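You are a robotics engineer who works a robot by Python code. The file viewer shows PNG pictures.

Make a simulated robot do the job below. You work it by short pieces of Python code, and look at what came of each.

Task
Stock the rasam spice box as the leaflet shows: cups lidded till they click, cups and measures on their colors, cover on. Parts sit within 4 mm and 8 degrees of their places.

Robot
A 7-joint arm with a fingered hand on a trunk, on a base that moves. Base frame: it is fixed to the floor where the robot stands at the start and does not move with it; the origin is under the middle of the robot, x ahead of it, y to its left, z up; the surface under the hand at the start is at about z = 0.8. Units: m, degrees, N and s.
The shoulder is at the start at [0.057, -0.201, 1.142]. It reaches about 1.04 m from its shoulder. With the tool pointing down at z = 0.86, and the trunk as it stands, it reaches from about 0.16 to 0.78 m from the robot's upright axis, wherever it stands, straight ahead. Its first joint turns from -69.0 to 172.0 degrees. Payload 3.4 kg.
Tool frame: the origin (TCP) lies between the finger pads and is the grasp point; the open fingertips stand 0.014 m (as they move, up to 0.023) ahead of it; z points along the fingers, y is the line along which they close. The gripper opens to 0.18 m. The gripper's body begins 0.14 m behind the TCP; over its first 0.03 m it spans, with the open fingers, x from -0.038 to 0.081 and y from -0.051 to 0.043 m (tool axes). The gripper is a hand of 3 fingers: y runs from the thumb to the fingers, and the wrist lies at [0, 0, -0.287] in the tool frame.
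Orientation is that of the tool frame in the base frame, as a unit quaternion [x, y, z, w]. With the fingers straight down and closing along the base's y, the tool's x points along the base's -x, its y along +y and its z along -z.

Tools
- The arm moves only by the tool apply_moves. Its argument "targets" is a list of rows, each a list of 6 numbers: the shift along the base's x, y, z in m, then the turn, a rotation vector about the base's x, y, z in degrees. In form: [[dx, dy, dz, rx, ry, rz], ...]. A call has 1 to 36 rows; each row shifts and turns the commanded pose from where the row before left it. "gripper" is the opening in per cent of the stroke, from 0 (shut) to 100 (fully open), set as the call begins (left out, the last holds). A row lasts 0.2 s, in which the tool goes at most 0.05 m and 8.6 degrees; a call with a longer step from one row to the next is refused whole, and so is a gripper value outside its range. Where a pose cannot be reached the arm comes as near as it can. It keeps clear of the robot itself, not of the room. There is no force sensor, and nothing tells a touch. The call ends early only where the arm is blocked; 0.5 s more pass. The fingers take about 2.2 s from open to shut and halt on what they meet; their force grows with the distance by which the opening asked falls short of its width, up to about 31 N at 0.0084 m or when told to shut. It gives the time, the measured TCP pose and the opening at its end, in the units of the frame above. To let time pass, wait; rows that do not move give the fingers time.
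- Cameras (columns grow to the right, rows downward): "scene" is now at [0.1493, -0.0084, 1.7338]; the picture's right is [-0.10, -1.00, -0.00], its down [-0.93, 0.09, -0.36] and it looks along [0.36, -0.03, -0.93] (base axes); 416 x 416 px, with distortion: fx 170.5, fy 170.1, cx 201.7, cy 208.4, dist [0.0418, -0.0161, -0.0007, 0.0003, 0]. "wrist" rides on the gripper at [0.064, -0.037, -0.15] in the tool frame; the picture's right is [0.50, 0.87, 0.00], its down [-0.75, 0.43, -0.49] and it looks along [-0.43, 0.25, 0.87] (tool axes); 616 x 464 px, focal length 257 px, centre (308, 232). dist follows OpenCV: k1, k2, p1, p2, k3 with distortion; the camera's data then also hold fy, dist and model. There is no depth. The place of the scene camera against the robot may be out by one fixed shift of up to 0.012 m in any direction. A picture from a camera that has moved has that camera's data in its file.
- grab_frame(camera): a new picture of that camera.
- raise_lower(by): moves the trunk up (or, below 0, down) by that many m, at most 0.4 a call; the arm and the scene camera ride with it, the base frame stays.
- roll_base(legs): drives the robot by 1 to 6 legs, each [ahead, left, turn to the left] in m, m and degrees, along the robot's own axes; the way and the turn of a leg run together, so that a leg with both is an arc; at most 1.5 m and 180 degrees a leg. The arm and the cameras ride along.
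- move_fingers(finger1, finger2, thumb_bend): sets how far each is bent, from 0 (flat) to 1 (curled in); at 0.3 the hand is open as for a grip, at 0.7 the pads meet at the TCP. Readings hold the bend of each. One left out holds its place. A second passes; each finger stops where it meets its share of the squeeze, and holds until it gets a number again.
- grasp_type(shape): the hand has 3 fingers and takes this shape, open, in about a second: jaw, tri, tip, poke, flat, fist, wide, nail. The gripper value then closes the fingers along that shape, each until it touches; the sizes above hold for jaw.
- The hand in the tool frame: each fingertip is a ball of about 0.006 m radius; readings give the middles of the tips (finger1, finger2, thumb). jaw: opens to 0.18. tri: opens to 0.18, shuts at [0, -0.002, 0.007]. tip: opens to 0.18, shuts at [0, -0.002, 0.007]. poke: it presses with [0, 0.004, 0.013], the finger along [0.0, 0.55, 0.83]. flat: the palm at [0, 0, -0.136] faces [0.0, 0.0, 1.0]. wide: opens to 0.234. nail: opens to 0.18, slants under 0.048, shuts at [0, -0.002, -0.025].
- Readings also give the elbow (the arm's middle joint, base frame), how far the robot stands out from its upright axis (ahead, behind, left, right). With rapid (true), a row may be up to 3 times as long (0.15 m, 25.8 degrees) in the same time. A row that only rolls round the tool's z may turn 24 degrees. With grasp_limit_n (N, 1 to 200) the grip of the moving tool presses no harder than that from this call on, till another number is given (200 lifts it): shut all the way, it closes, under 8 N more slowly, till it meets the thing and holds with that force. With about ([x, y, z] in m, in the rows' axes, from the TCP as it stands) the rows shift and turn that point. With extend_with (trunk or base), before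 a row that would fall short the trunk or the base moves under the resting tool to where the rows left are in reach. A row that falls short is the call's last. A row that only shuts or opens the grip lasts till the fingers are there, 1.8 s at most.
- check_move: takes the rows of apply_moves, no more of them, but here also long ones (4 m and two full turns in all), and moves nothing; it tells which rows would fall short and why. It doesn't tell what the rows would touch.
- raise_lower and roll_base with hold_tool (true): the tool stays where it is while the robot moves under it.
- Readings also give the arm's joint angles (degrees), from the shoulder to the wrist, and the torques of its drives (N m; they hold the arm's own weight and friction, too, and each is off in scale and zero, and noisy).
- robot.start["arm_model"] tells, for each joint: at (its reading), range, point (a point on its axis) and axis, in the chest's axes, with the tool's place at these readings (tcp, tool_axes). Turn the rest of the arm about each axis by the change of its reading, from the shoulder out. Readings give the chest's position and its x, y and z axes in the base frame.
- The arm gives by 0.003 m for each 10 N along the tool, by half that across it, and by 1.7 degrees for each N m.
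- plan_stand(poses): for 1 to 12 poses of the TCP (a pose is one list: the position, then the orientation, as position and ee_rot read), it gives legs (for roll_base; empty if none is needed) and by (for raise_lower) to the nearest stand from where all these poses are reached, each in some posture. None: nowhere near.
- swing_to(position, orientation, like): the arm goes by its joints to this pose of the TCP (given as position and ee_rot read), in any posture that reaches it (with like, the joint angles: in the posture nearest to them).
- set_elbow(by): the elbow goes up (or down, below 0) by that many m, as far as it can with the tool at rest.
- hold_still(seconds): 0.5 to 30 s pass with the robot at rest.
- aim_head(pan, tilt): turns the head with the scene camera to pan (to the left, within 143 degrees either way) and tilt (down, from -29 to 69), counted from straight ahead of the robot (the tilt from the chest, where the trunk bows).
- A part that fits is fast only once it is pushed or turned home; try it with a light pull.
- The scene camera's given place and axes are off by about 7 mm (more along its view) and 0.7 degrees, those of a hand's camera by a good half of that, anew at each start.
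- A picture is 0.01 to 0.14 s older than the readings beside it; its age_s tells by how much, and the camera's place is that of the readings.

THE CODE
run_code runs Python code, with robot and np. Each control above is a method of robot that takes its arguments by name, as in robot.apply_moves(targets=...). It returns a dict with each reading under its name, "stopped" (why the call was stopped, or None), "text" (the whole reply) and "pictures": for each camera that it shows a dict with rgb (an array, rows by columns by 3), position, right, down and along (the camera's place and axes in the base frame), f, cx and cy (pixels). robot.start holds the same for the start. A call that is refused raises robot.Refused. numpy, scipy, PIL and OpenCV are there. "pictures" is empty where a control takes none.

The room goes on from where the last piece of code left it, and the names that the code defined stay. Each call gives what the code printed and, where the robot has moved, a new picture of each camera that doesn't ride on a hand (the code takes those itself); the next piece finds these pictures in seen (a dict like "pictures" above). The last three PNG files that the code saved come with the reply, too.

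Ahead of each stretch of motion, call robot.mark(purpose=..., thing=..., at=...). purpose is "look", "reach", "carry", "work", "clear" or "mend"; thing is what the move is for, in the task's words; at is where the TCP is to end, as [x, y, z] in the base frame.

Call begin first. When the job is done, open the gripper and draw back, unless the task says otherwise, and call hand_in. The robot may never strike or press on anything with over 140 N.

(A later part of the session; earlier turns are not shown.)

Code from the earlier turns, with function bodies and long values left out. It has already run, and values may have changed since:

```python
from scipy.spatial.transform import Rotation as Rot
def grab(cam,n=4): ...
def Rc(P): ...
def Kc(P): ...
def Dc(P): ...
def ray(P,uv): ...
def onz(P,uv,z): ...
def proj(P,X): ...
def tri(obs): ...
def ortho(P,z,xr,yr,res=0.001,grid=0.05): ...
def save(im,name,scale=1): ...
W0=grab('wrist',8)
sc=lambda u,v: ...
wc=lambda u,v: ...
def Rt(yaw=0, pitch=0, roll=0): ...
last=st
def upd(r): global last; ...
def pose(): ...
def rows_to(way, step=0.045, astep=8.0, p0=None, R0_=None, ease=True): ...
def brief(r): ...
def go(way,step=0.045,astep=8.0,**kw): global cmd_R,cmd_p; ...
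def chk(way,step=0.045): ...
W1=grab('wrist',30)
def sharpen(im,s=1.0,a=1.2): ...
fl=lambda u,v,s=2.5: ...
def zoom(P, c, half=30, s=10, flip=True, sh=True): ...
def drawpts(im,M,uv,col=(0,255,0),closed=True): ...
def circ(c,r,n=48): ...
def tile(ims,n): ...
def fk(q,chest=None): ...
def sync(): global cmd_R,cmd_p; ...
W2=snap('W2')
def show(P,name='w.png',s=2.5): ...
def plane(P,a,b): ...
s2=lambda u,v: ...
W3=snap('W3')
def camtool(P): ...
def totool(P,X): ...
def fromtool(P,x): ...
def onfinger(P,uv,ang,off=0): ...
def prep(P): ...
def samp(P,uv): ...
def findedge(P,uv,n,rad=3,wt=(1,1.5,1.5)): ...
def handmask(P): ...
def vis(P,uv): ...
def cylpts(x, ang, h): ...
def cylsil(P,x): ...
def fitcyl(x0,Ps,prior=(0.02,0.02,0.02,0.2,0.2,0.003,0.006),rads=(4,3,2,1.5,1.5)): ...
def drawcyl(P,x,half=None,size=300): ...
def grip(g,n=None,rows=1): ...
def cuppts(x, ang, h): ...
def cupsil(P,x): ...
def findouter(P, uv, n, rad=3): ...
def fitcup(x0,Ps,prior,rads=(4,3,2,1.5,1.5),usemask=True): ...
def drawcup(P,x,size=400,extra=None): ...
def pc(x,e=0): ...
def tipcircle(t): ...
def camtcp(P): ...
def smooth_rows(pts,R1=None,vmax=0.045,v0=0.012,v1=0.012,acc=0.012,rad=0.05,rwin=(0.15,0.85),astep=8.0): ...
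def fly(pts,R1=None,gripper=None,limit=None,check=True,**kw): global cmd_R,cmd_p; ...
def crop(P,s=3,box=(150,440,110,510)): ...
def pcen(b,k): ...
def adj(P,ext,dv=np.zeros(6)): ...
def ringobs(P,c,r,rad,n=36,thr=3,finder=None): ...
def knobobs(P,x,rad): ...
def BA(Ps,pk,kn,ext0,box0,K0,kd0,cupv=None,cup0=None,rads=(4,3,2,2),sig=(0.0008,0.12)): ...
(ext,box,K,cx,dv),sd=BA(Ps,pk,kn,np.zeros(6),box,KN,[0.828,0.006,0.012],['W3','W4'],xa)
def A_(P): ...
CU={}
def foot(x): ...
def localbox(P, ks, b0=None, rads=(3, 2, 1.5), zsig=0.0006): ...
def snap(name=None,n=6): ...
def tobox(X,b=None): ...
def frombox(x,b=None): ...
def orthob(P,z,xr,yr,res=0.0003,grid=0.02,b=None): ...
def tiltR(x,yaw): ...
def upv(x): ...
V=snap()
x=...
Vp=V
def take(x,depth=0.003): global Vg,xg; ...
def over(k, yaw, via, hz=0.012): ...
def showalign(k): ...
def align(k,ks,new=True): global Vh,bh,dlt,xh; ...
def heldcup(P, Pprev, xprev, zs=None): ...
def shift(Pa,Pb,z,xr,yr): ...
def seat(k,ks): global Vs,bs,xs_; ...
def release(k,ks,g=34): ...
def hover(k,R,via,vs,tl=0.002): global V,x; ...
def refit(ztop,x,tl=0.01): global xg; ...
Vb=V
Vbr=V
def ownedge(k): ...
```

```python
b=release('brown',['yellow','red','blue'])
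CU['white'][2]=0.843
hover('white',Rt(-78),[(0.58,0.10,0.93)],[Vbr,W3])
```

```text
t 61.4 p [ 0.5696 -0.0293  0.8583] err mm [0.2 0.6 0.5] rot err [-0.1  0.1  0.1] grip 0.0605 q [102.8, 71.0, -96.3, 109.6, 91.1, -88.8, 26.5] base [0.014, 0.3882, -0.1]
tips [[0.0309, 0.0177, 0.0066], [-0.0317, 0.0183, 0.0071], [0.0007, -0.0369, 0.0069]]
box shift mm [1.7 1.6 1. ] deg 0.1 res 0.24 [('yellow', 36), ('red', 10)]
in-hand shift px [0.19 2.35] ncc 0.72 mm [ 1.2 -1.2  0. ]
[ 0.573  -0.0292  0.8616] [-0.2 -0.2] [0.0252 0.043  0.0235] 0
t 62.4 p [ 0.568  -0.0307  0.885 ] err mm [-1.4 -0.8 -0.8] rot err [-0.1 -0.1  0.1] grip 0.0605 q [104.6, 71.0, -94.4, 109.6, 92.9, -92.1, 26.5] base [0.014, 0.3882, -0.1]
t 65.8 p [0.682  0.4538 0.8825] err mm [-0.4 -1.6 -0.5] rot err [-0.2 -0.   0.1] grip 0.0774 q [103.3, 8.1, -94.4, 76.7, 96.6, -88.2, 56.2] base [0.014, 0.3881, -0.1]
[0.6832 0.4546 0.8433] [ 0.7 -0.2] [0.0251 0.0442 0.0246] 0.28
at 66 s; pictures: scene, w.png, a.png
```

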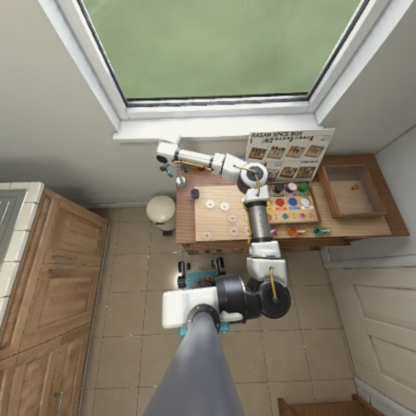

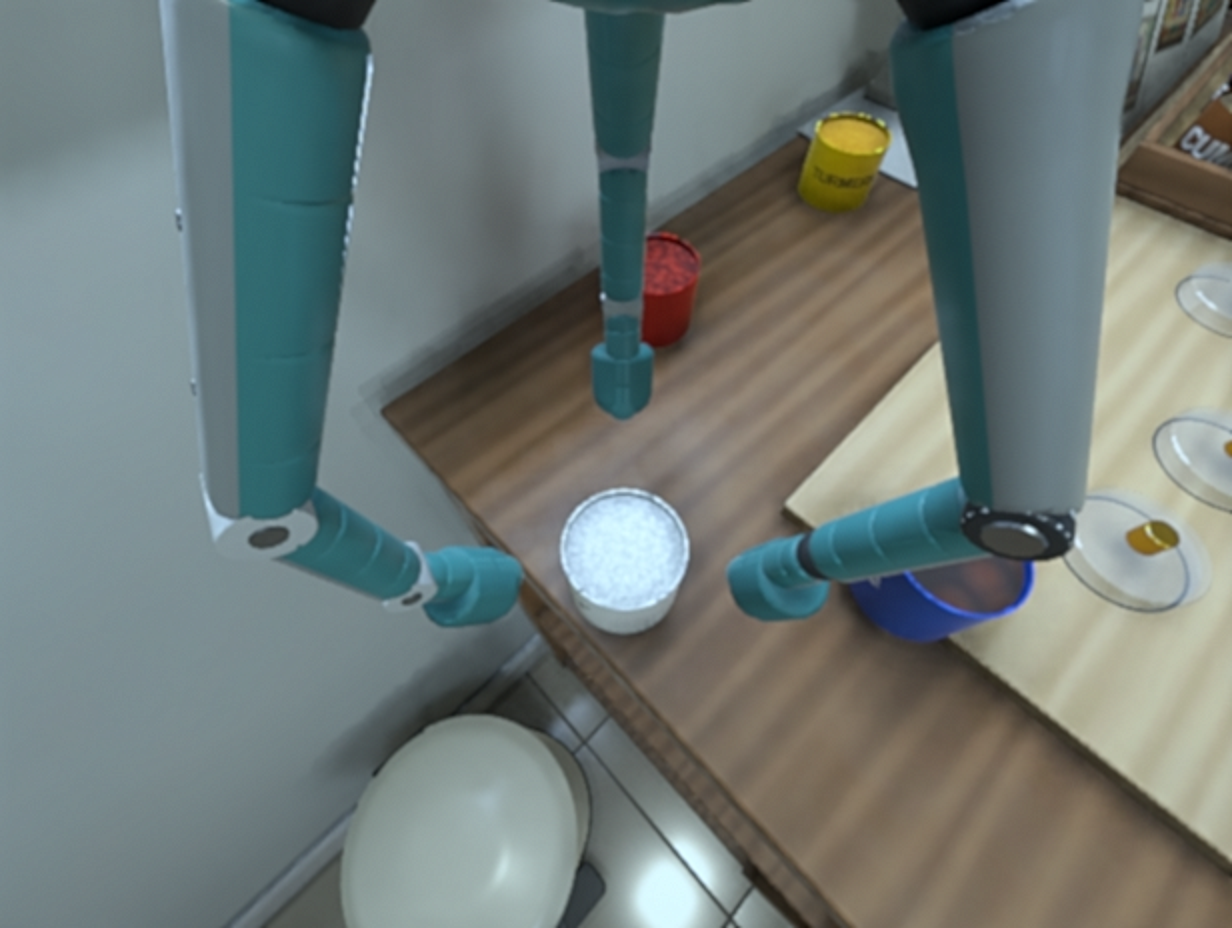

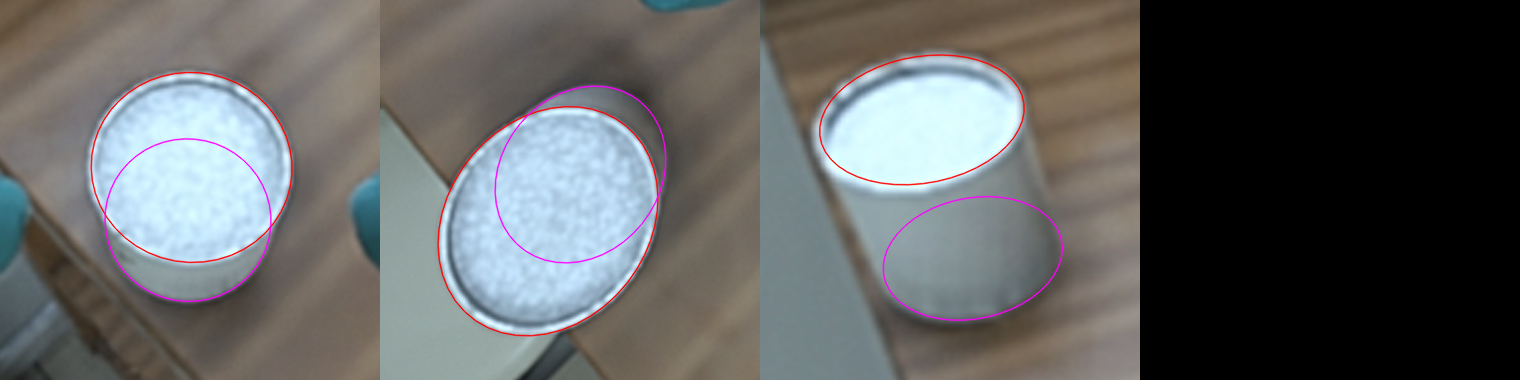

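```python
Vw=V
x[:5]=[0.683,0.455,0.843,0,0]
take(x); refit(0.843,x)
assert 0.040<last['grip_width']<0.052
over('white',-78,[(0.683,0.455,0.93),(0.50,-0.02,0.93)])
align('white',['yellow','red','blue']); ownedge('white')
show(Vh,s=2)
```

```text
t 66.9 p [0.6821 0.4542 0.8401] err mm [-0.9 -0.8  0.1] rot err [-0.2 -0.   0.1] grip 0.0774 q [100.2, 8.0, -96.8, 76.9, 94.4, -84.9, 56.4] base [0.014, 0.3882, -0.1]
t 68.8 p [0.6822 0.4544 0.8402] err mm [-0.8 -0.6  0.2] rot err [-0.1  0.1  0.1] grip 0.0435 q [100.2, 8.0, -96.8, 76.9, 94.3, -84.8, 56.4] base [0.014, 0.3882, -0.1]
tips [[0.0248, 0.0148, 0.0075], [-0.0252, 0.0153, 0.0066], [0.0, -0.0261, 0.0073]]
[0.6882 0.4567 0.8443] [0.8 1.7] [0.0252 0.043  0.0244] 0.11
in tool [ 0.001   0.0034 -0.0048] axis in tool [-0.0212  0.0246 -0.9995] (array([-0.0003,  0.0021]), np.float64(0.028170740868562087))
[0.6884 0.4565 0.843 ] [-0.  1.] [0.0254 0.043  0.0251] 0.12
in tool [ 0.0007  0.0035 -0.0035] axis in tool [-0.0042  0.0149 -0.9999] (array([-0.0003,  0.0021]), np.float64(0.028170740868562087))
t 74.4 p [ 0.4753 -0.2445  0.8809] err mm [-0.8 -2.2 -0.3] rot err [-0.2 -0.   0.1] grip 0.0443 q [99.3, 89.4, -88.3, 99.1, 90.1, -94.1, -2.3] base [0.014, 0.3882, -0.1]
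[[0.0248, 0.0148, 0.0075], [-0.0252, 0.0153, 0.0066], [0.0, -0.0261, 0.0073]]
box shift mm [-0.8  0.2  1.2] deg -0.02 res 0.23 [('red', 25), ('blue', 36)]
in-hand shift px [0.14 0.14] ncc 0.835 mm [ 0.1 -0.   0. ]
[ 0.4793 -0.2421  0.8838] [-0.1  1. ] [0.0252 0.043  0.0251] 0
in tool [ 0.0008  0.0032 -0.0033] (array([-0.0003,  0.0021]), np.float64(0.028170740868562087)) cam-cmd [ 0.1887 -1.244  -0.7777]
pocket-foot mm [  0.0596   1.7931 -11.6569] pocket-top [ -0.7165   1.7315 -54.6499]
own pocket edge residual mm [0.3 0.5 0.5 0.3 0.3 0.6 0.4 0.5 0.6 0.4 0.3 0.2 0.4 0.2 0.5 0.5 0.5 0.4 0.3 0.6 0.4 0.3]
at 74 s; pictures: scene, g.png, a.png, w.png
```

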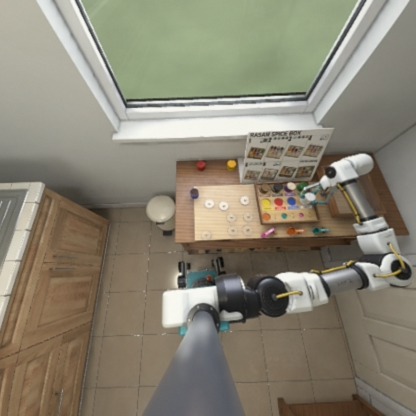

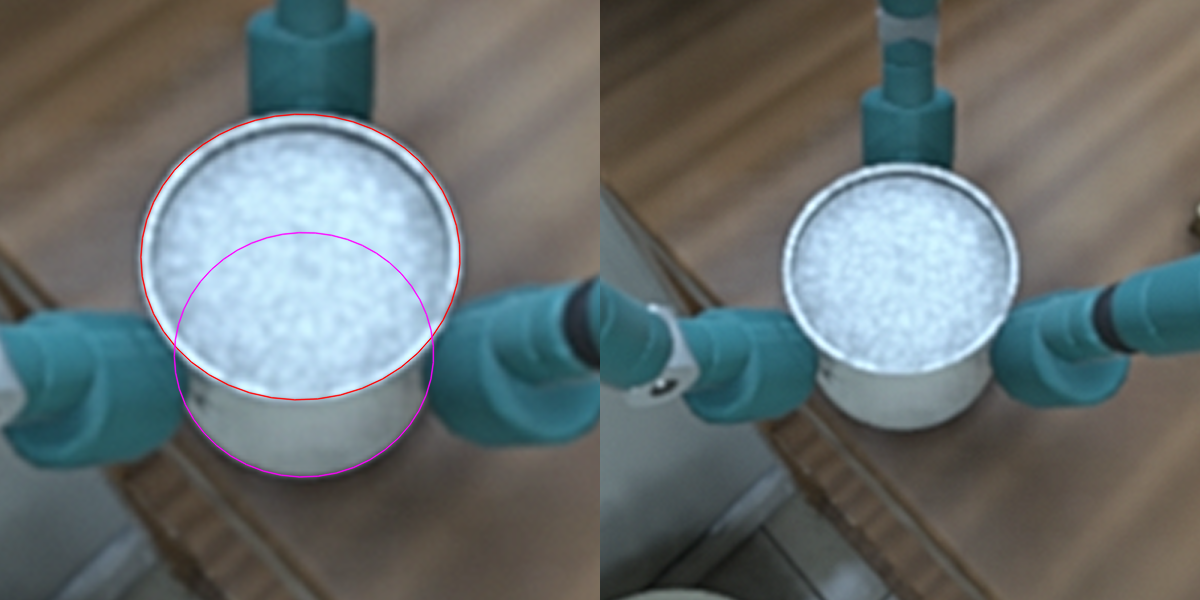

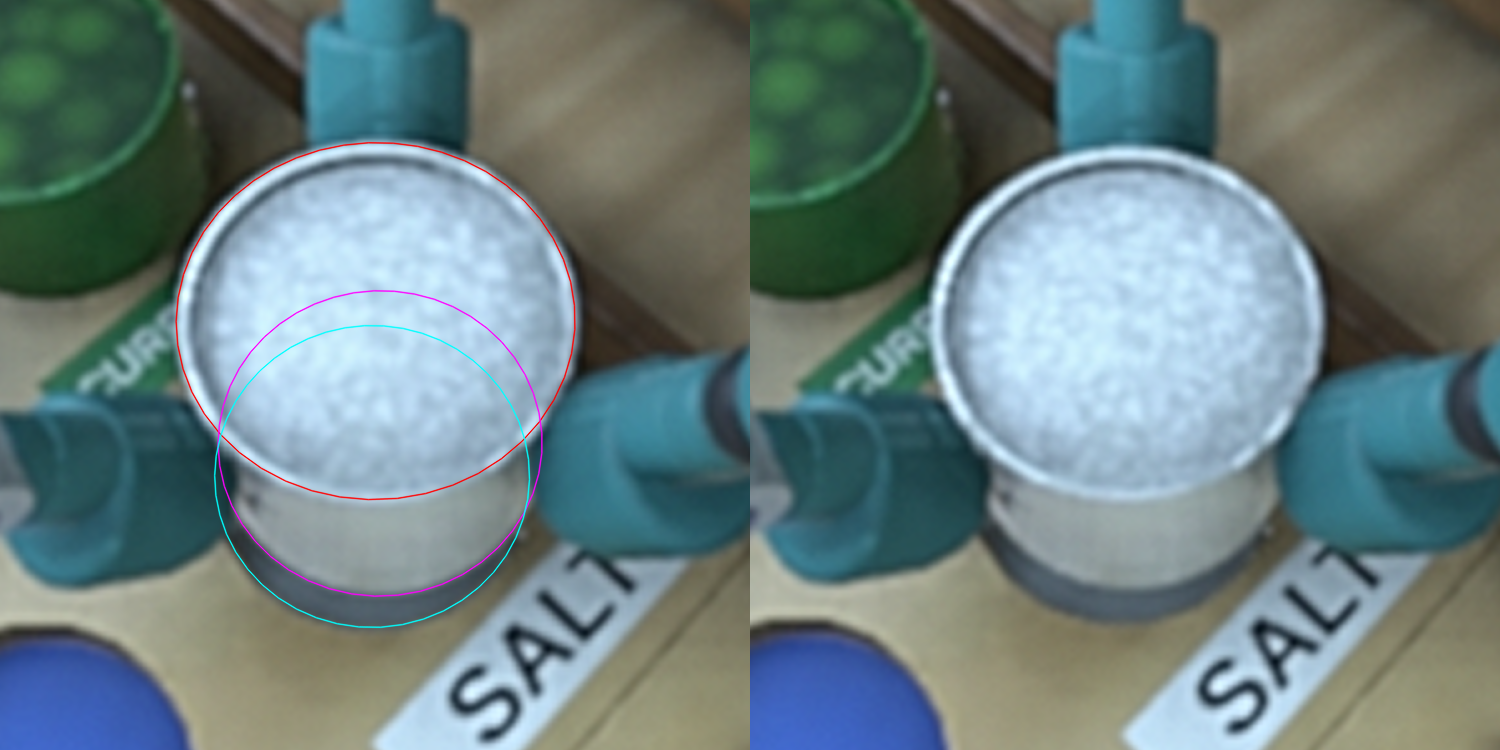

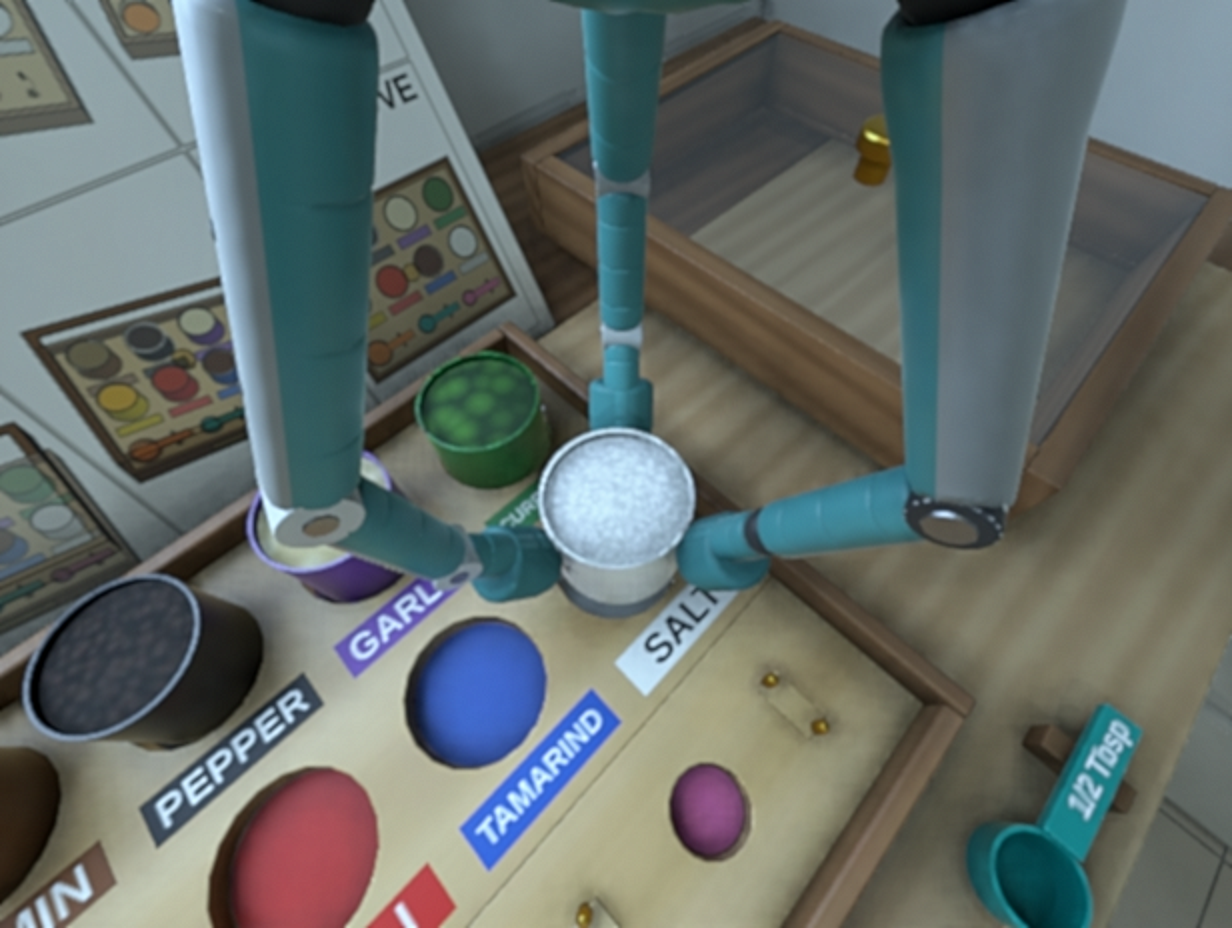

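```python
Vsalt=Vh
dlt[:2]=[-0.0001,0.0019]; dlt[2]=-0.013
seat('white',['yellow','red','blue'])
```

```text
t 75.8 p [ 0.4757 -0.241   0.8601] err mm [-0.3 -0.6  1.4] rot err [-0.2 -0.   0.1] grip 0.0446 q [97.2, 89.4, -89.4, 99.6, 89.6, -91.1, -1.8] base [0.014, 0.3882, -0.1]
[[0.0248, 0.0148, 0.0075], [-0.0252, 0.0153, 0.0066], [0.0, -0.0261, 0.0073]]
box shift mm [-0.1  0.3  1.3] deg -0.01 res 0.3 [('red', 23), ('blue', 35)]
in-hand shift px [-0.02  0.32] ncc 0.835 mm [ 0.1 -0.2  0. ]
[ 0.4813 -0.2391  0.8624] [-0.  1.] [0.0252 0.043  0.0251] 0
pocket-top mm [ -1.888   -1.1632 -33.1559]
at 76 s; pictures: scene, a.png
```

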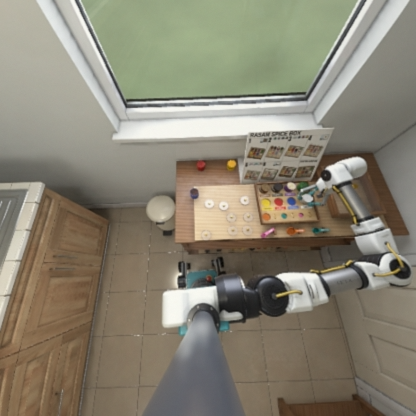

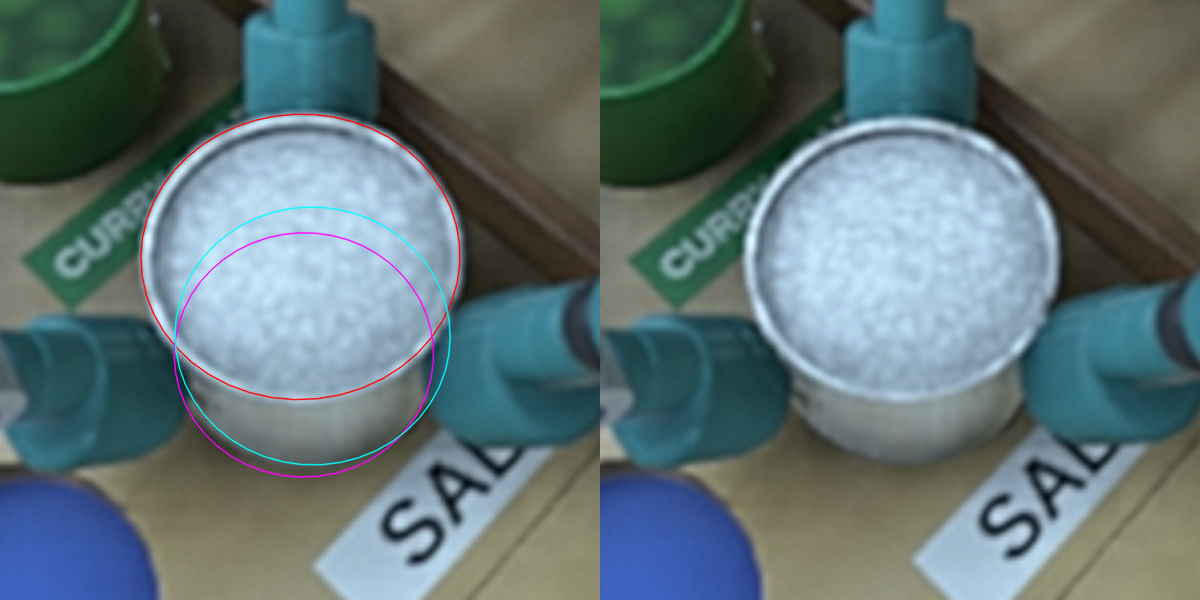

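```python
b=release('white',['yellow','red','blue'])
CU['blue'][2]=0.855
hover('blue',Rt(-78),[],[Vbr,Vw])
```

```text
t 77.0 p [ 0.4767 -0.2405  0.8593] err mm [ 0.7 -0.1  0.6] rot err [-0.2 -0.   0.1] grip 0.0609 q [97.1, 89.4, -89.4, 99.8, 89.6, -90.9, -1.7] base [0.014, 0.3882, -0.1]
tips [[0.0307, 0.0183, 0.0069], [-0.0316, 0.0172, 0.0069], [0.0, -0.0375, 0.0061]]
box shift mm [0.  0.2 0.4] deg -0.05 res 0.33 [('red', 24), ('blue', 31)]
in-hand shift px [-1.63  2.01] ncc 0.849 mm [ 0.2 -1.8  0. ]
[ 0.4816 -0.2398  0.8608] [0. 1.] [0.0252 0.043  0.0251] 0
t 78.0 p [ 0.476  -0.2408  0.8864] err mm [-0.  -0.4 -0.3] rot err [-0.1 -0.1  0.1] grip 0.061 q [98.6, 89.4, -86.8, 99.5, 90.3, -94.9, -1.9] base [0.014, 0.3882, -0.1]
t 82.2 p [0.5868 0.3767 0.8934] err mm [ 0.9  0.2 -1.6] rot err [-0.2 -0.   0.1] grip 0.0773 q [100.3, 26.0, -88.2, 106.8, 93.7, -92.6, 68.9] base [0.014, 0.3881, -0.1]
[0.5876 0.3766 0.8533] [-0.   0.2] [0.0252 0.0428 0.0243] 0.24
at 82 s; pictures: scene, w.png, a.png
```

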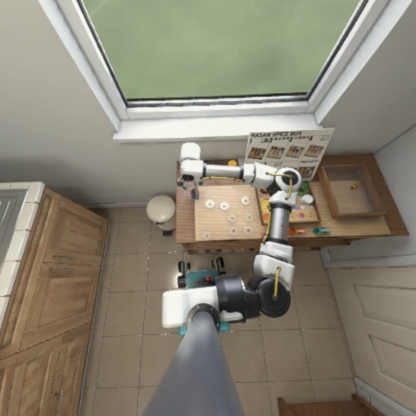

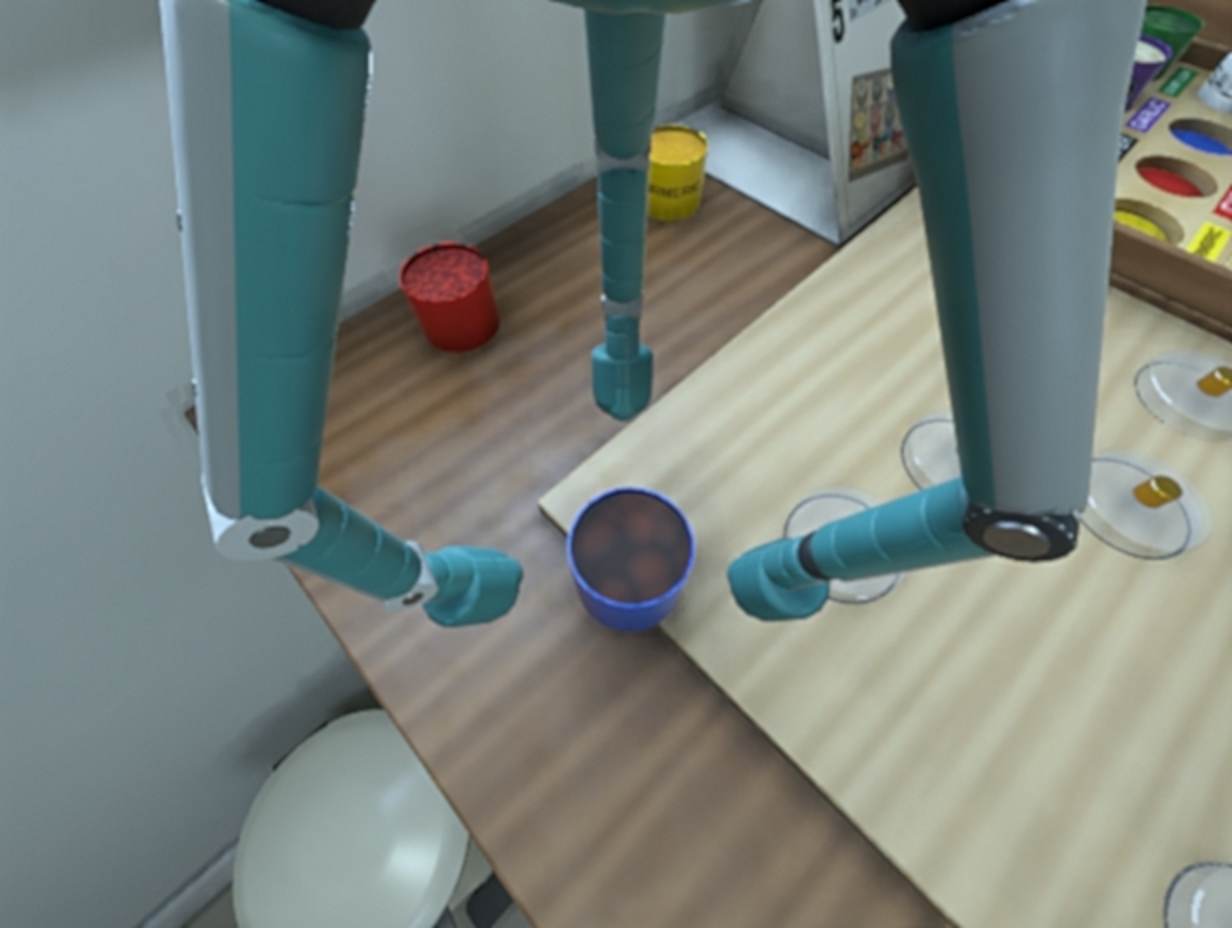

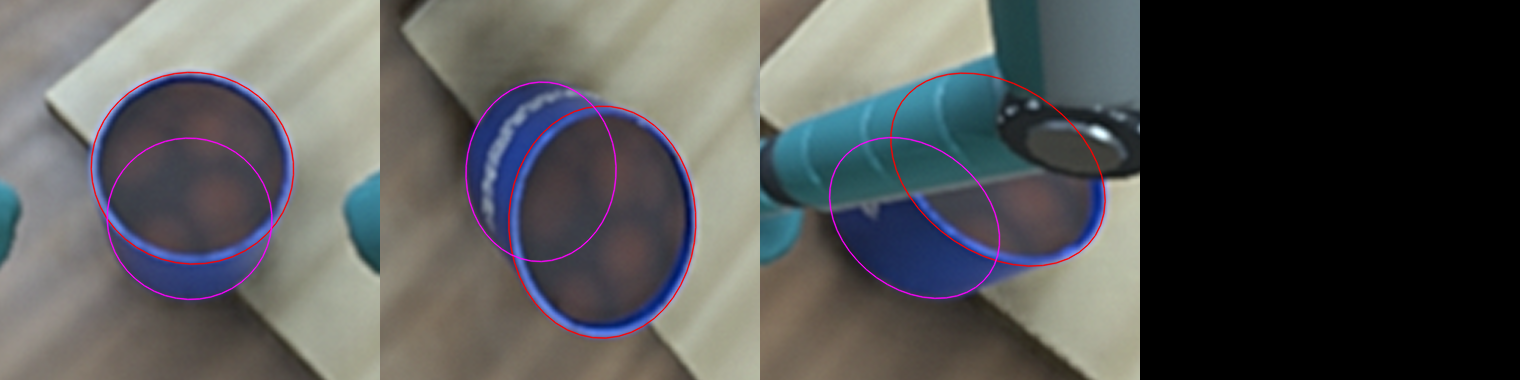

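```python
Vbl=V
x[:5]=[0.5865,0.3752,0.8545,0,0]
take(x); refit(0.8545,xg,0.03)
assert 0.040<last['grip_width']<0.052
```

```text
t 83.7 p [0.5877 0.3736 0.8513] err mm [ 1.2 -1.6 -0.2] rot err [-0.1  0.1  0.1] grip 0.0773 q [96.7, 26.4, -90.3, 107.3, 89.5, -90.0, 68.8] base [0.014, 0.3882, -0.1]
t 85.6 p [0.5877 0.3735 0.8513] err mm [ 1.2 -1.7 -0.2] rot err [-0.1  0.1  0.1] grip 0.0453 q [96.7, 26.4, -90.3, 107.3, 89.5, -90.0, 68.8] base [0.014, 0.3882, -0.1]
tips [[0.0251, 0.0142, 0.0064], [-0.0239, 0.0139, 0.0074], [-0.0003, -0.0264, 0.0066]]
[0.5909 0.3782 0.8558] [-0.8  1.1] [0.0252 0.043  0.0244] 0.17
in tool [ 0.0024  0.0023 -0.0054] axis in tool [ 0.0081  0.0194 -0.9998] (array([0.0007, 0.0012]), np.float64(0.027650491743938264))
[0.5913 0.3777 0.8545] [-0.5  1.4] [0.0255 0.043  0.0244] 0.11
in tool [ 0.0019  0.0026 -0.0041] axis in tool [ 0.0021  0.0233 -0.9997] (array([0.0007, 0.0012]), np.float64(0.027650491743938264))
at 86 s; pictures: scene, a.png, g.png
```

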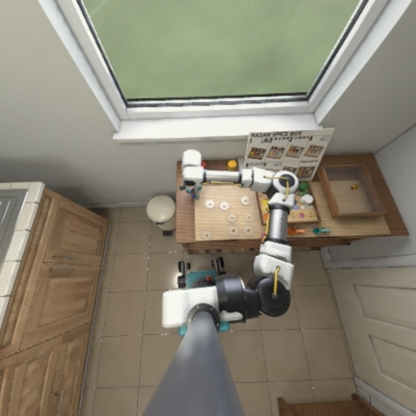

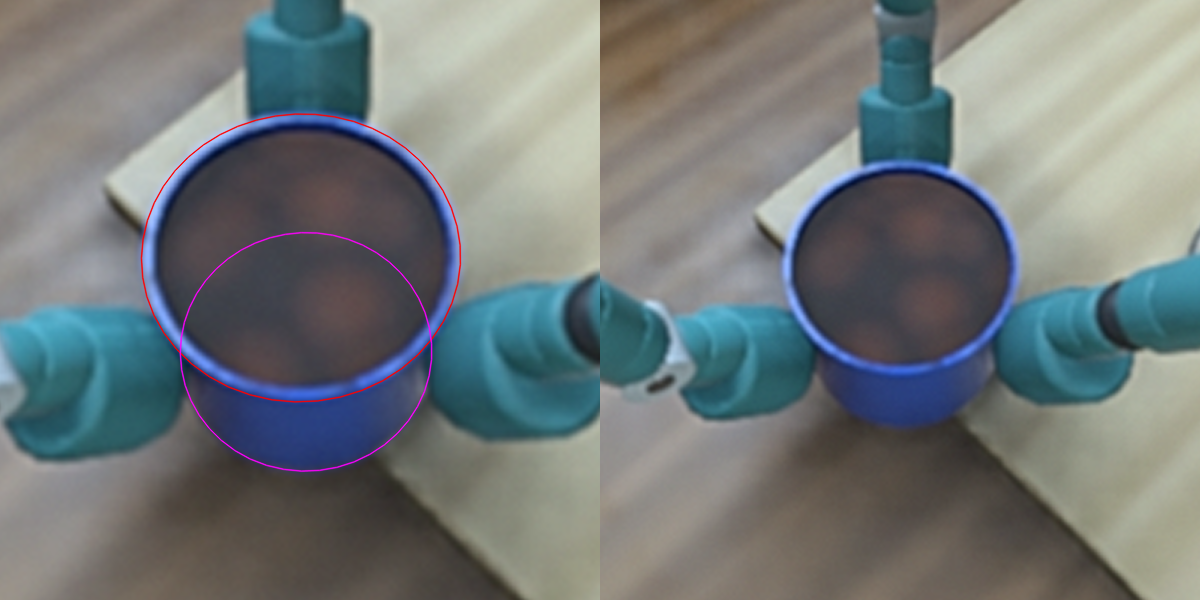

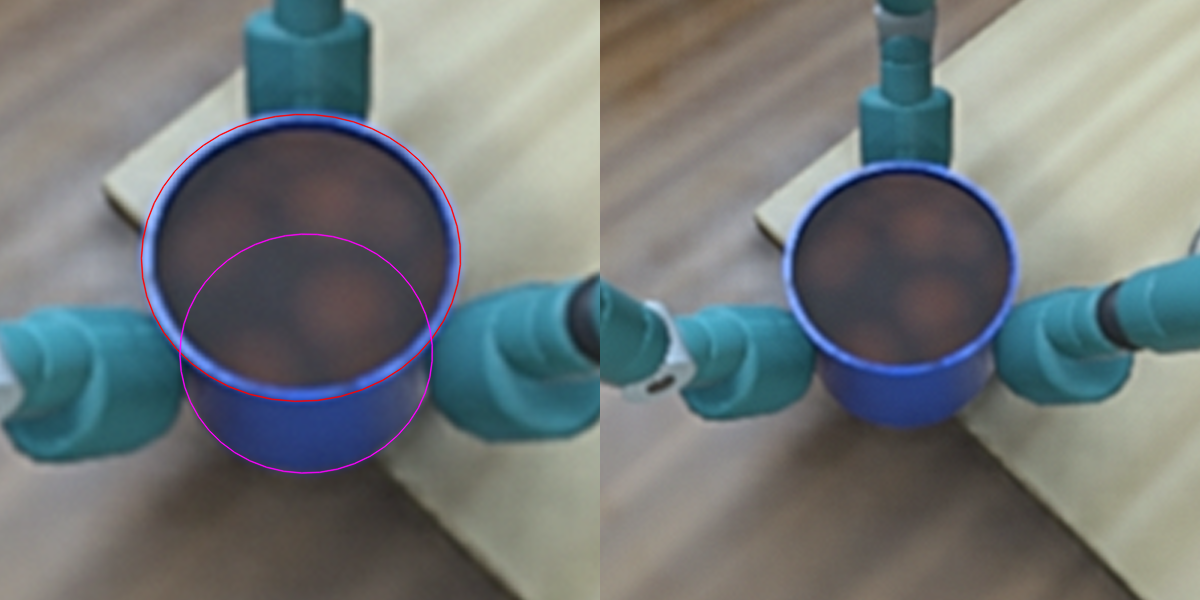

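```python
assert 0.040<last['grip_width']<0.052 and abs(xg[3])<0.06 and abs(xg[4])<0.06
over('blue',-78,[(0.5865,0.3752,0.93),(0.495,-0.02,0.93)])
align('blue',['yellow','red']); ownedge('blue')
show(Vh,s=2)
```

```text
t 89.7 p [ 0.483  -0.1724  0.8781] err mm [ 1.6 -1.1 -2.5] rot err [-0.1  0.1  0.1] grip 0.0453 q [91.6, 88.4, -81.2, 109.2, 90.6, -93.7, 8.8] base [0.014, 0.3882, -0.1]
[[0.0255, 0.0154, 0.0074], [-0.0239, 0.0139, 0.0074], [-0.0003, -0.0264, 0.0066]]
box shift mm [ 0.7  0.2 -0.1] deg -0.04 res 0.25 [('yellow', 24), ('red', 36)]
in-hand shift px [ 0.24 -0.23] ncc 0.928 mm [0.  0.2 0. ]
[ 0.4858 -0.1687  0.8808] [-0.4  1.5] [0.0252 0.043  0.0244] 0
in tool [ 0.0022  0.0021 -0.0039] (array([0.0012, 0.0015]), np.float64(0.02797764431702406)) cam-cmd [ 2.7566  0.0646 -3.7174]
pocket-foot mm [ -0.6889   0.3802 -10.0247] pocket-top [ -1.8196   0.0521 -53.0086]
own pocket edge residual mm [ 0.   0.4  0.4  0.1  0.1  0.5  0.3  0.3  0.5  0.2  0.1  0.1  0.3  0.  -0.1 -0.1  0.   0.1  0.   0.1 -0.2 -0.2]
at 90 s; pictures: scene, a.png, w.png
```

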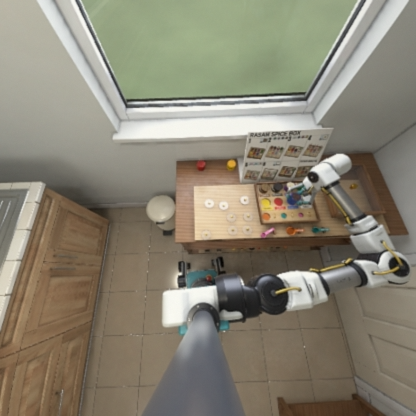

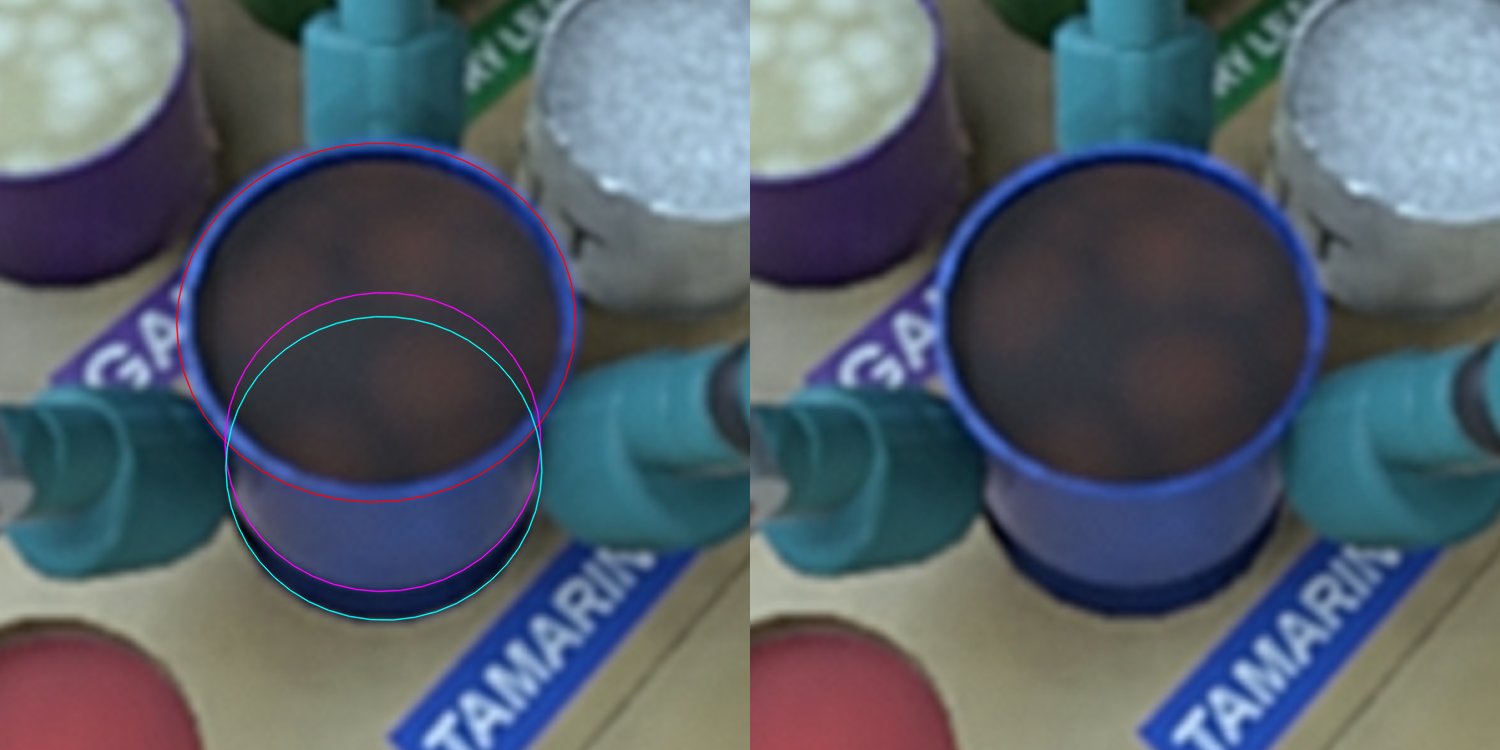

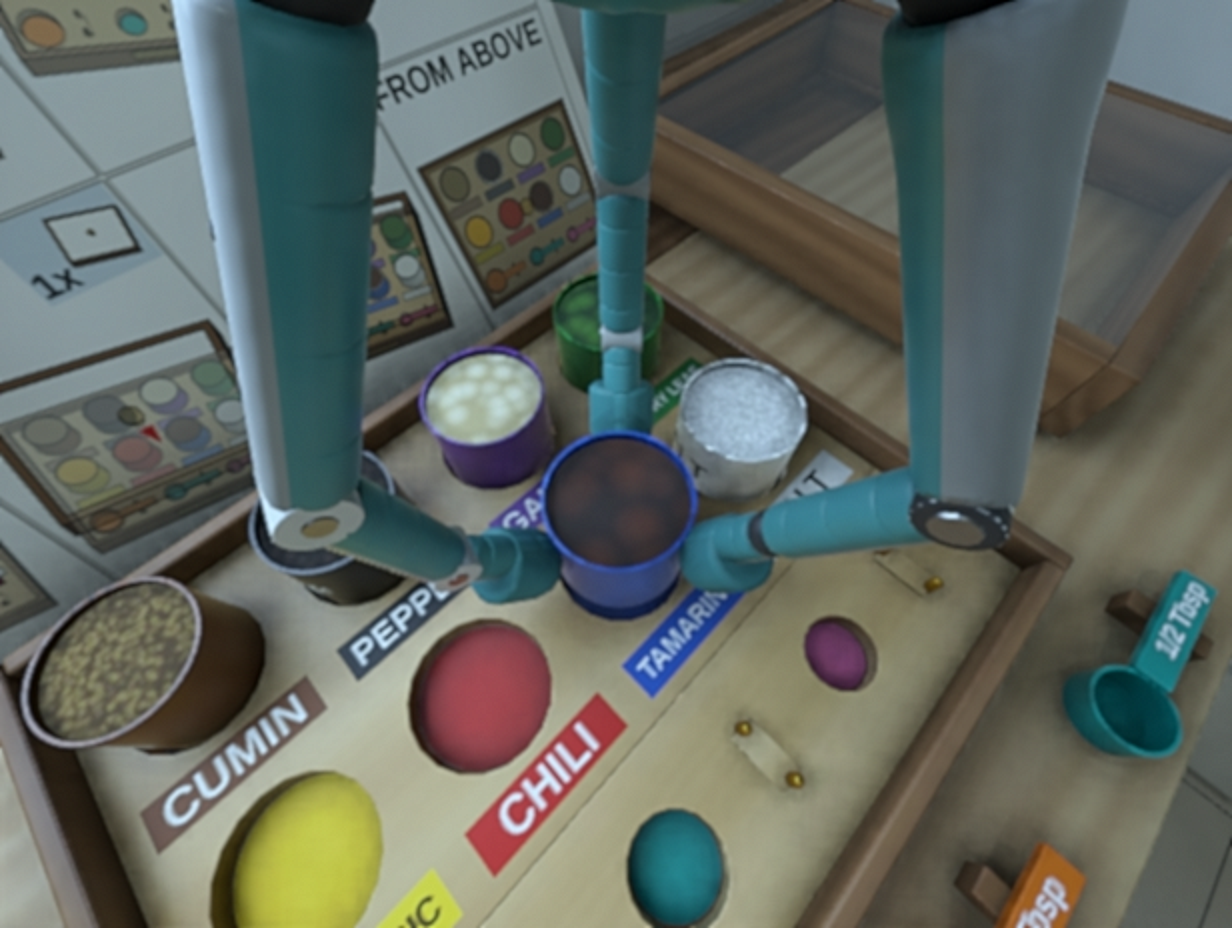

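```python
Vtam=Vh
dlt[:2]=[-0.0008,0.0003]; dlt[2]=-0.0115
seat('blue',['yellow','red'])
def line2(o1,o2,ys=(0.1,0.3,0.5)):
    n,d=plane(A_(o1[0]),fl(*o1[1]),fl(*o1[2])); n0,d0=plane(A_(o2[0]),fl(*o2[1]),fl(*o2[2]))
    return [np.linalg.solve(np.array([n,n0,[0,1,0]]),[d,d0,y]).round(3) for y in ys]
save(tile([sharpen(np.ascontiguousarray(W0['rgb'][::-1,::-1]))[0:230,140:500],sharpen(np.ascontiguousarray(W2['rgb'][::-1,::-1]))[60:290,140:500]],1),'w.png',2.5)
```

```text
t 91.0 p [ 0.4807 -0.1705  0.8602] err mm [0.1 0.5 0.6] rot err [-0.1  0.1  0.1] grip 0.0454 q [89.7, 88.6, -82.3, 109.5, 89.6, -90.9, 8.9] base [0.014, 0.3882, -0.1]
[[0.0256, 0.0143, 0.007], [-0.0239, 0.0139, 0.0074], [-0.0003, -0.0264, 0.0066]]
box shift mm [ 0.8 -0.3  1.1] deg -0.14 res 0.35 [('yellow', 22), ('red', 36)]
in-hand shift px [-0.05 -0.22] ncc 0.928 mm [-0.1  0.1  0. ]
[ 0.4854 -0.1683  0.8624] [-0.5  1.4] [0.0252 0.043  0.0244] 0
pocket-top mm [ -1.3949  -0.7592 -33.3622]
at 91 s; pictures: scene, a.png, w.png
```

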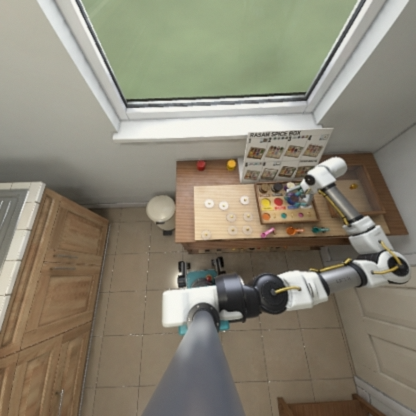

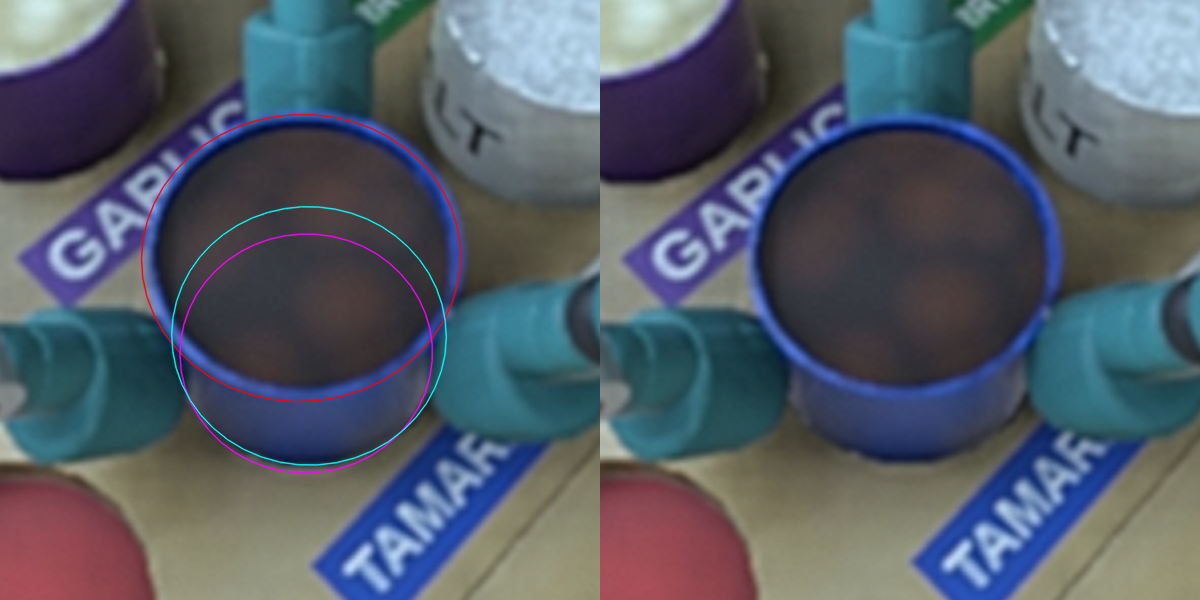

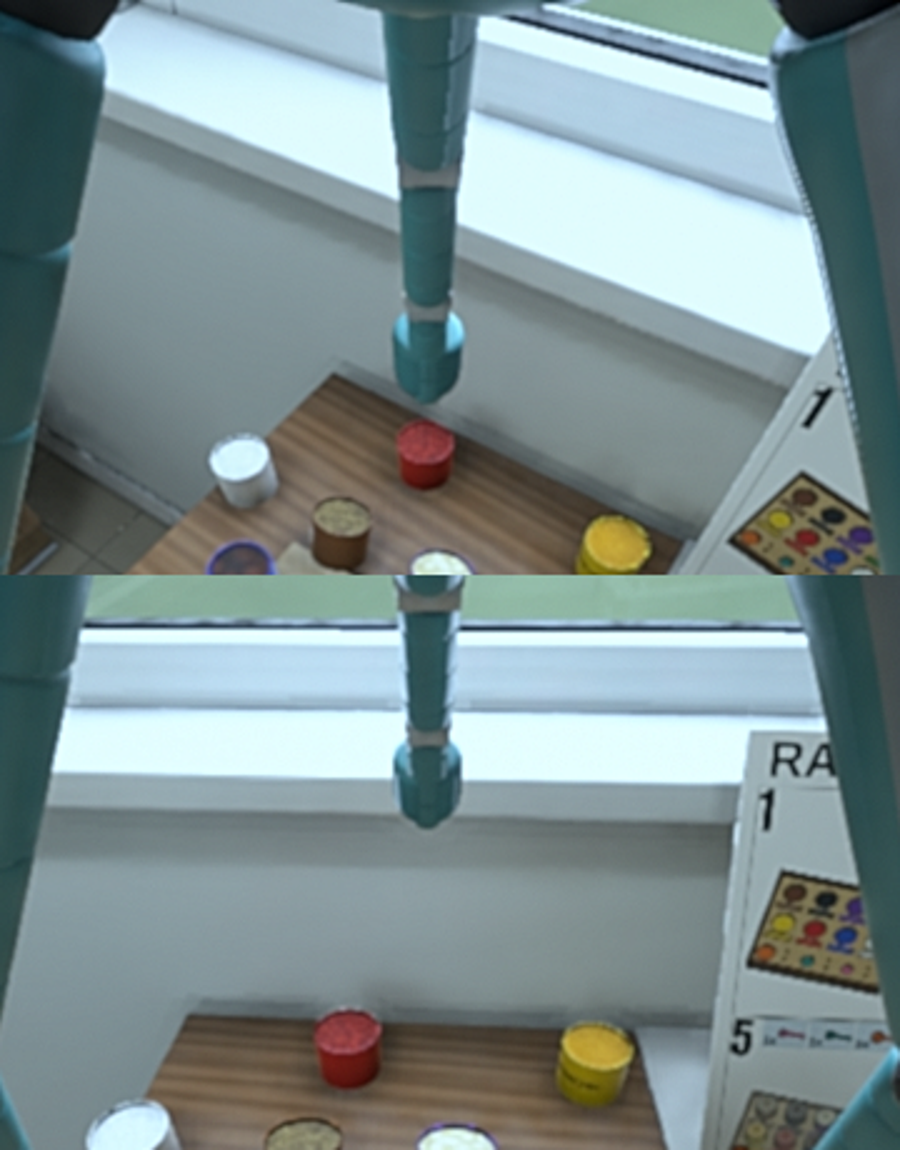

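```python
a0=lambda u,v:(u+350,v); a2=lambda u,v:(u+350,v-575+150)
print('top',line2((W0,a0(110,91),a0(800,352)),(W2,a2(60,772),a2(735,785))))
print('bot',line2((W0,a0(110,117),a0(780,385)),(W2,a2(60,805),a2(730,824))))
print('back',line2((W0,a0(130,8),a0(795,212)),(W2,a2(75,706),a2(810,716))))
# using the line being level and the table's direction
for nm,p in {'top':a2(400,778),'bot':a2(400,815)}.items():
    print(nm,[onz(A_(W2),fl(*p),z).round(3) for z in (0.98,0.99,1.0,1.01,1.02,1.03)])
print('leafTL',*tri([(A_(W1),fl(416,301)),(A_(W2),fl(1101,306))]))
for k in ('red','yellow'):
    c=CU[k]; x,e=fitcup(np.r_[c[:2],0.843,0,0,0.0252,0.043,0.0243],[A_(P) for P in (Vbr,Vw,Vbl,Vb)],(0.02,0.02,0.001,.002,.002,0.0002,0.0002,0.0002),rads=(4,3,2,1.5)); pc(x,e); CU[k]=x
```

```text
top [array([0.807, 0.1  , 1.024]), array([0.819, 0.3  , 1.024]), array([0.832, 0.5  , 1.024])]
bot [array([0.807, 0.1  , 0.998]), array([0.818, 0.3  , 1.   ]), array([0.83 , 0.5  , 1.002])]
back [array([0.934, 0.1  , 1.029]), array([0.938, 0.3  , 1.031]), array([0.941, 0.5  , 1.034])]
top [array([0.933, 0.279, 0.98 ]), array([0.907, 0.278, 0.99 ]), array([0.881, 0.277, 1.   ]), array([0.855, 0.276, 1.01 ]), array([0.829, 0.275, 1.02 ]), array([0.803, 0.274, 1.03 ])]
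bot [array([0.862, 0.277, 0.98 ]), array([0.839, 0.276, 0.99 ]), array([0.817, 0.275, 1.   ]), array([0.794, 0.274, 1.01 ]), array([0.772, 0.273, 1.02 ]), array([0.749, 0.272, 1.03 ])]
leafTL [0.7843 0.0775 1.0625] [0.1, 0.1]
[0.7805 0.32   0.8419] [-0.  0.] [0.0254 0.0406 0.0246] 0.35
[0.7638 0.13   0.8423] [-0.   0.2] [0.025  0.0418 0.0247] 0.46
at 91 s; pictures: none, as the robot has not moved
```

```python
print('wall at sill end',onz(A_(W2),fl(88,311),1.024),'sill corner',onz(A_(W2),fl(15,338),1.024))
g2=lambda u,v:fl(u,v,2)
print('gusset back foot',tri([(A_(Vp),fl(880,172)),(A_(Vw),g2(865,93)),(A_(Vbl),g2(721,103)),(A_(Vbr),g2(797,75))]))
print('floor line',[onz(A_(Vw),g2(*uv),0).round(3) for uv in [(545,660),(260,925)]])
def handmodel(rt):
    pts=[]
    for ang in (30,150,270):
        e=np.array([np.cos(np.radians(ang)),np.sin(np.radians(ang)),0]); kn=0.068+0.07*rt
        chain=[(e*0.036+[0,0,-0.135],0.014),(e*kn+[0,0,-0.07],0.0135),(e*(0.55*rt+0.5*kn-0.003)+[0,0,-0.018],0.012),(e*(rt+0.004)+[0,0,0.002],0.012)]
        for (a,ra),(b,rb) in zip(chain[:-1],chain[1:]):
            for s_ in np.linspace(0,1,8): pts.append(np.r_[a+(b-a)*s_,ra+(rb-ra)*s_])
    for z in np.arange(-0.17,-0.36,-0.015): pts.append([0,0,z,0.05 if z>-0.2 else 0.058])
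    for z in (-0.15,-0.17): pts.append([0.062,-0.036,z,0.022])
    return np.array(pts)
ux=np.array([np.cos(np.radians(-3.6)),np.sin(np.radians(-3.6)),0]); uy=np.array([-ux[1],ux[0],0])
LB=np.array([0.637,0.0888,0.80]); LT=np.array([0.7843,0.0775,1.0625]); le=(LT-LB)/np.linalg.norm(LT-LB); LL=np.linalg.norm(LT-LB); ln=np.cross(le,uy); ln*=np.sign(ln[0])
def clear(p,R,rt,extra=None):
    H=handmodel(rt); X=R.apply(H[:,:3])+p; r=H[:,3]
    if extra is not None: X=np.r_[X,extra[:,:3]]; r=np.r_[r,extra[:,3]]
    d=X-LB; a,b,c=d@le,d@uy,d@ln
    dl=np.sqrt(np.maximum(0,np.maximum(-a,a-LL))**2+np.maximum(0,np.maximum(b,-0.44-b))**2+np.maximum(0,np.maximum(-c,c-0.005))**2)-r
    u=(X-[0.819,0.3,0])@ux
    ds=np.hypot(np.maximum(0,-u),np.maximum(0,np.maximum(0.999-X[:,2],X[:,2]-1.025)))-r
    dw=np.where(X[:,2]<1.03,0.028-u,0.11-u)-r
    return np.array([dl.min(),ds.min(),dw.min()])
def lean(yaw,t,dirn): # hand's top leans by t toward direction dirn
    return Rot.from_rotvec(np.radians(t)*np.array([-np.sin(np.radians(dirn)),np.cos(np.radians(dirn)),0]))*Rt(yaw)
for k in ('red','yellow'):
    res=[]
    for yaw in (-60,-70,-78,-86,-95):
        for t in (8,10,12,14,16):
            for dirn in (120,135,150,165,180):
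                R=lean(yaw,t,dirn); ax=-R.apply([0,0,1]); p=np.r_[CU[k][:2],0.843-0.015]+ax*0.007
                c=np.min([clear(p+ax*s_,R,0.043) for s_ in (0,0.02,0.045)],0); res.append((t,yaw,dirn,c.min(),c))
    for t in (8,10,12,14,16):
        for r_ in sorted([r_ for r_ in res if r_[0]==t],key=lambda r_:-r_[3])[:3]: print(k,r_[:3],(r_[4]*1000).round(0))
```

```text
wall at sill end [0.9093 0.775  1.024 ] sill corner [0.8533 0.7796 1.024 ]
gusset back foot (array([0.8073, 0.0042, 0.811 ]), [0.6, 0.3, 0.2, 0.3])
floor line [array([0.846, 0.483, 0.   ]), array([0.895, 1.044, 0.   ])]
red (8, -86, 180) [177.  14.  22.]
red (8, -95, 180) [169.  14.  28.]
red (8, -86, 165) [181.  14.  22.]
red (10, -86, 180) [175.  20.  25.]
red (10, -95, 180) [168.  20.  31.]
red (10, -86, 165) [181.  20.  25.]
red (12, -86, 180) [174.  26.  27.]
red (12, -95, 180) [166.  26.  32.]
red (12, -86, 165) [180.  26.  27.]
red (14, -95, 180) [165.  32.  33.]
red (14, -95, 165) [173.  32.  33.]
red (14, -86, 165) [180.  30.  29.]
red (16, -95, 180) [164.  38.  34.]
red (16, -95, 165) [173.  38.  33.]
red (16, -95, 150) [182.  33.  33.]
yellow (8, -86, 135) [16. 13. 24.]
yellow (8, -78, 135) [16. 12. 17.]
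yellow (8, -78, 150) [11. 14. 18.]
yellow (10, -86, 135) [18. 18. 26.]
yellow (10, -78, 150) [15. 18. 21.]
yellow (10, -78, 135) [20. 14. 19.]
yellow (12, -86, 135) [19. 22. 29.]
yellow (12, -78, 135) [25. 18. 21.]
yellow (12, -78, 150) [18. 22. 24.]
yellow (14, -78, 135) [27. 20. 24.]
yellow (14, -86, 135) [20. 26. 31.]
yellow (14, -86, 120) [29. 18. 27.]
yellow (16, -78, 135) [28. 23. 26.]
yellow (16, -86, 120) [31. 21. 29.]
yellow (16, -95, 120) [22. 21. 33.]
at 91 s; pictures: none, as the robot has not moved
```

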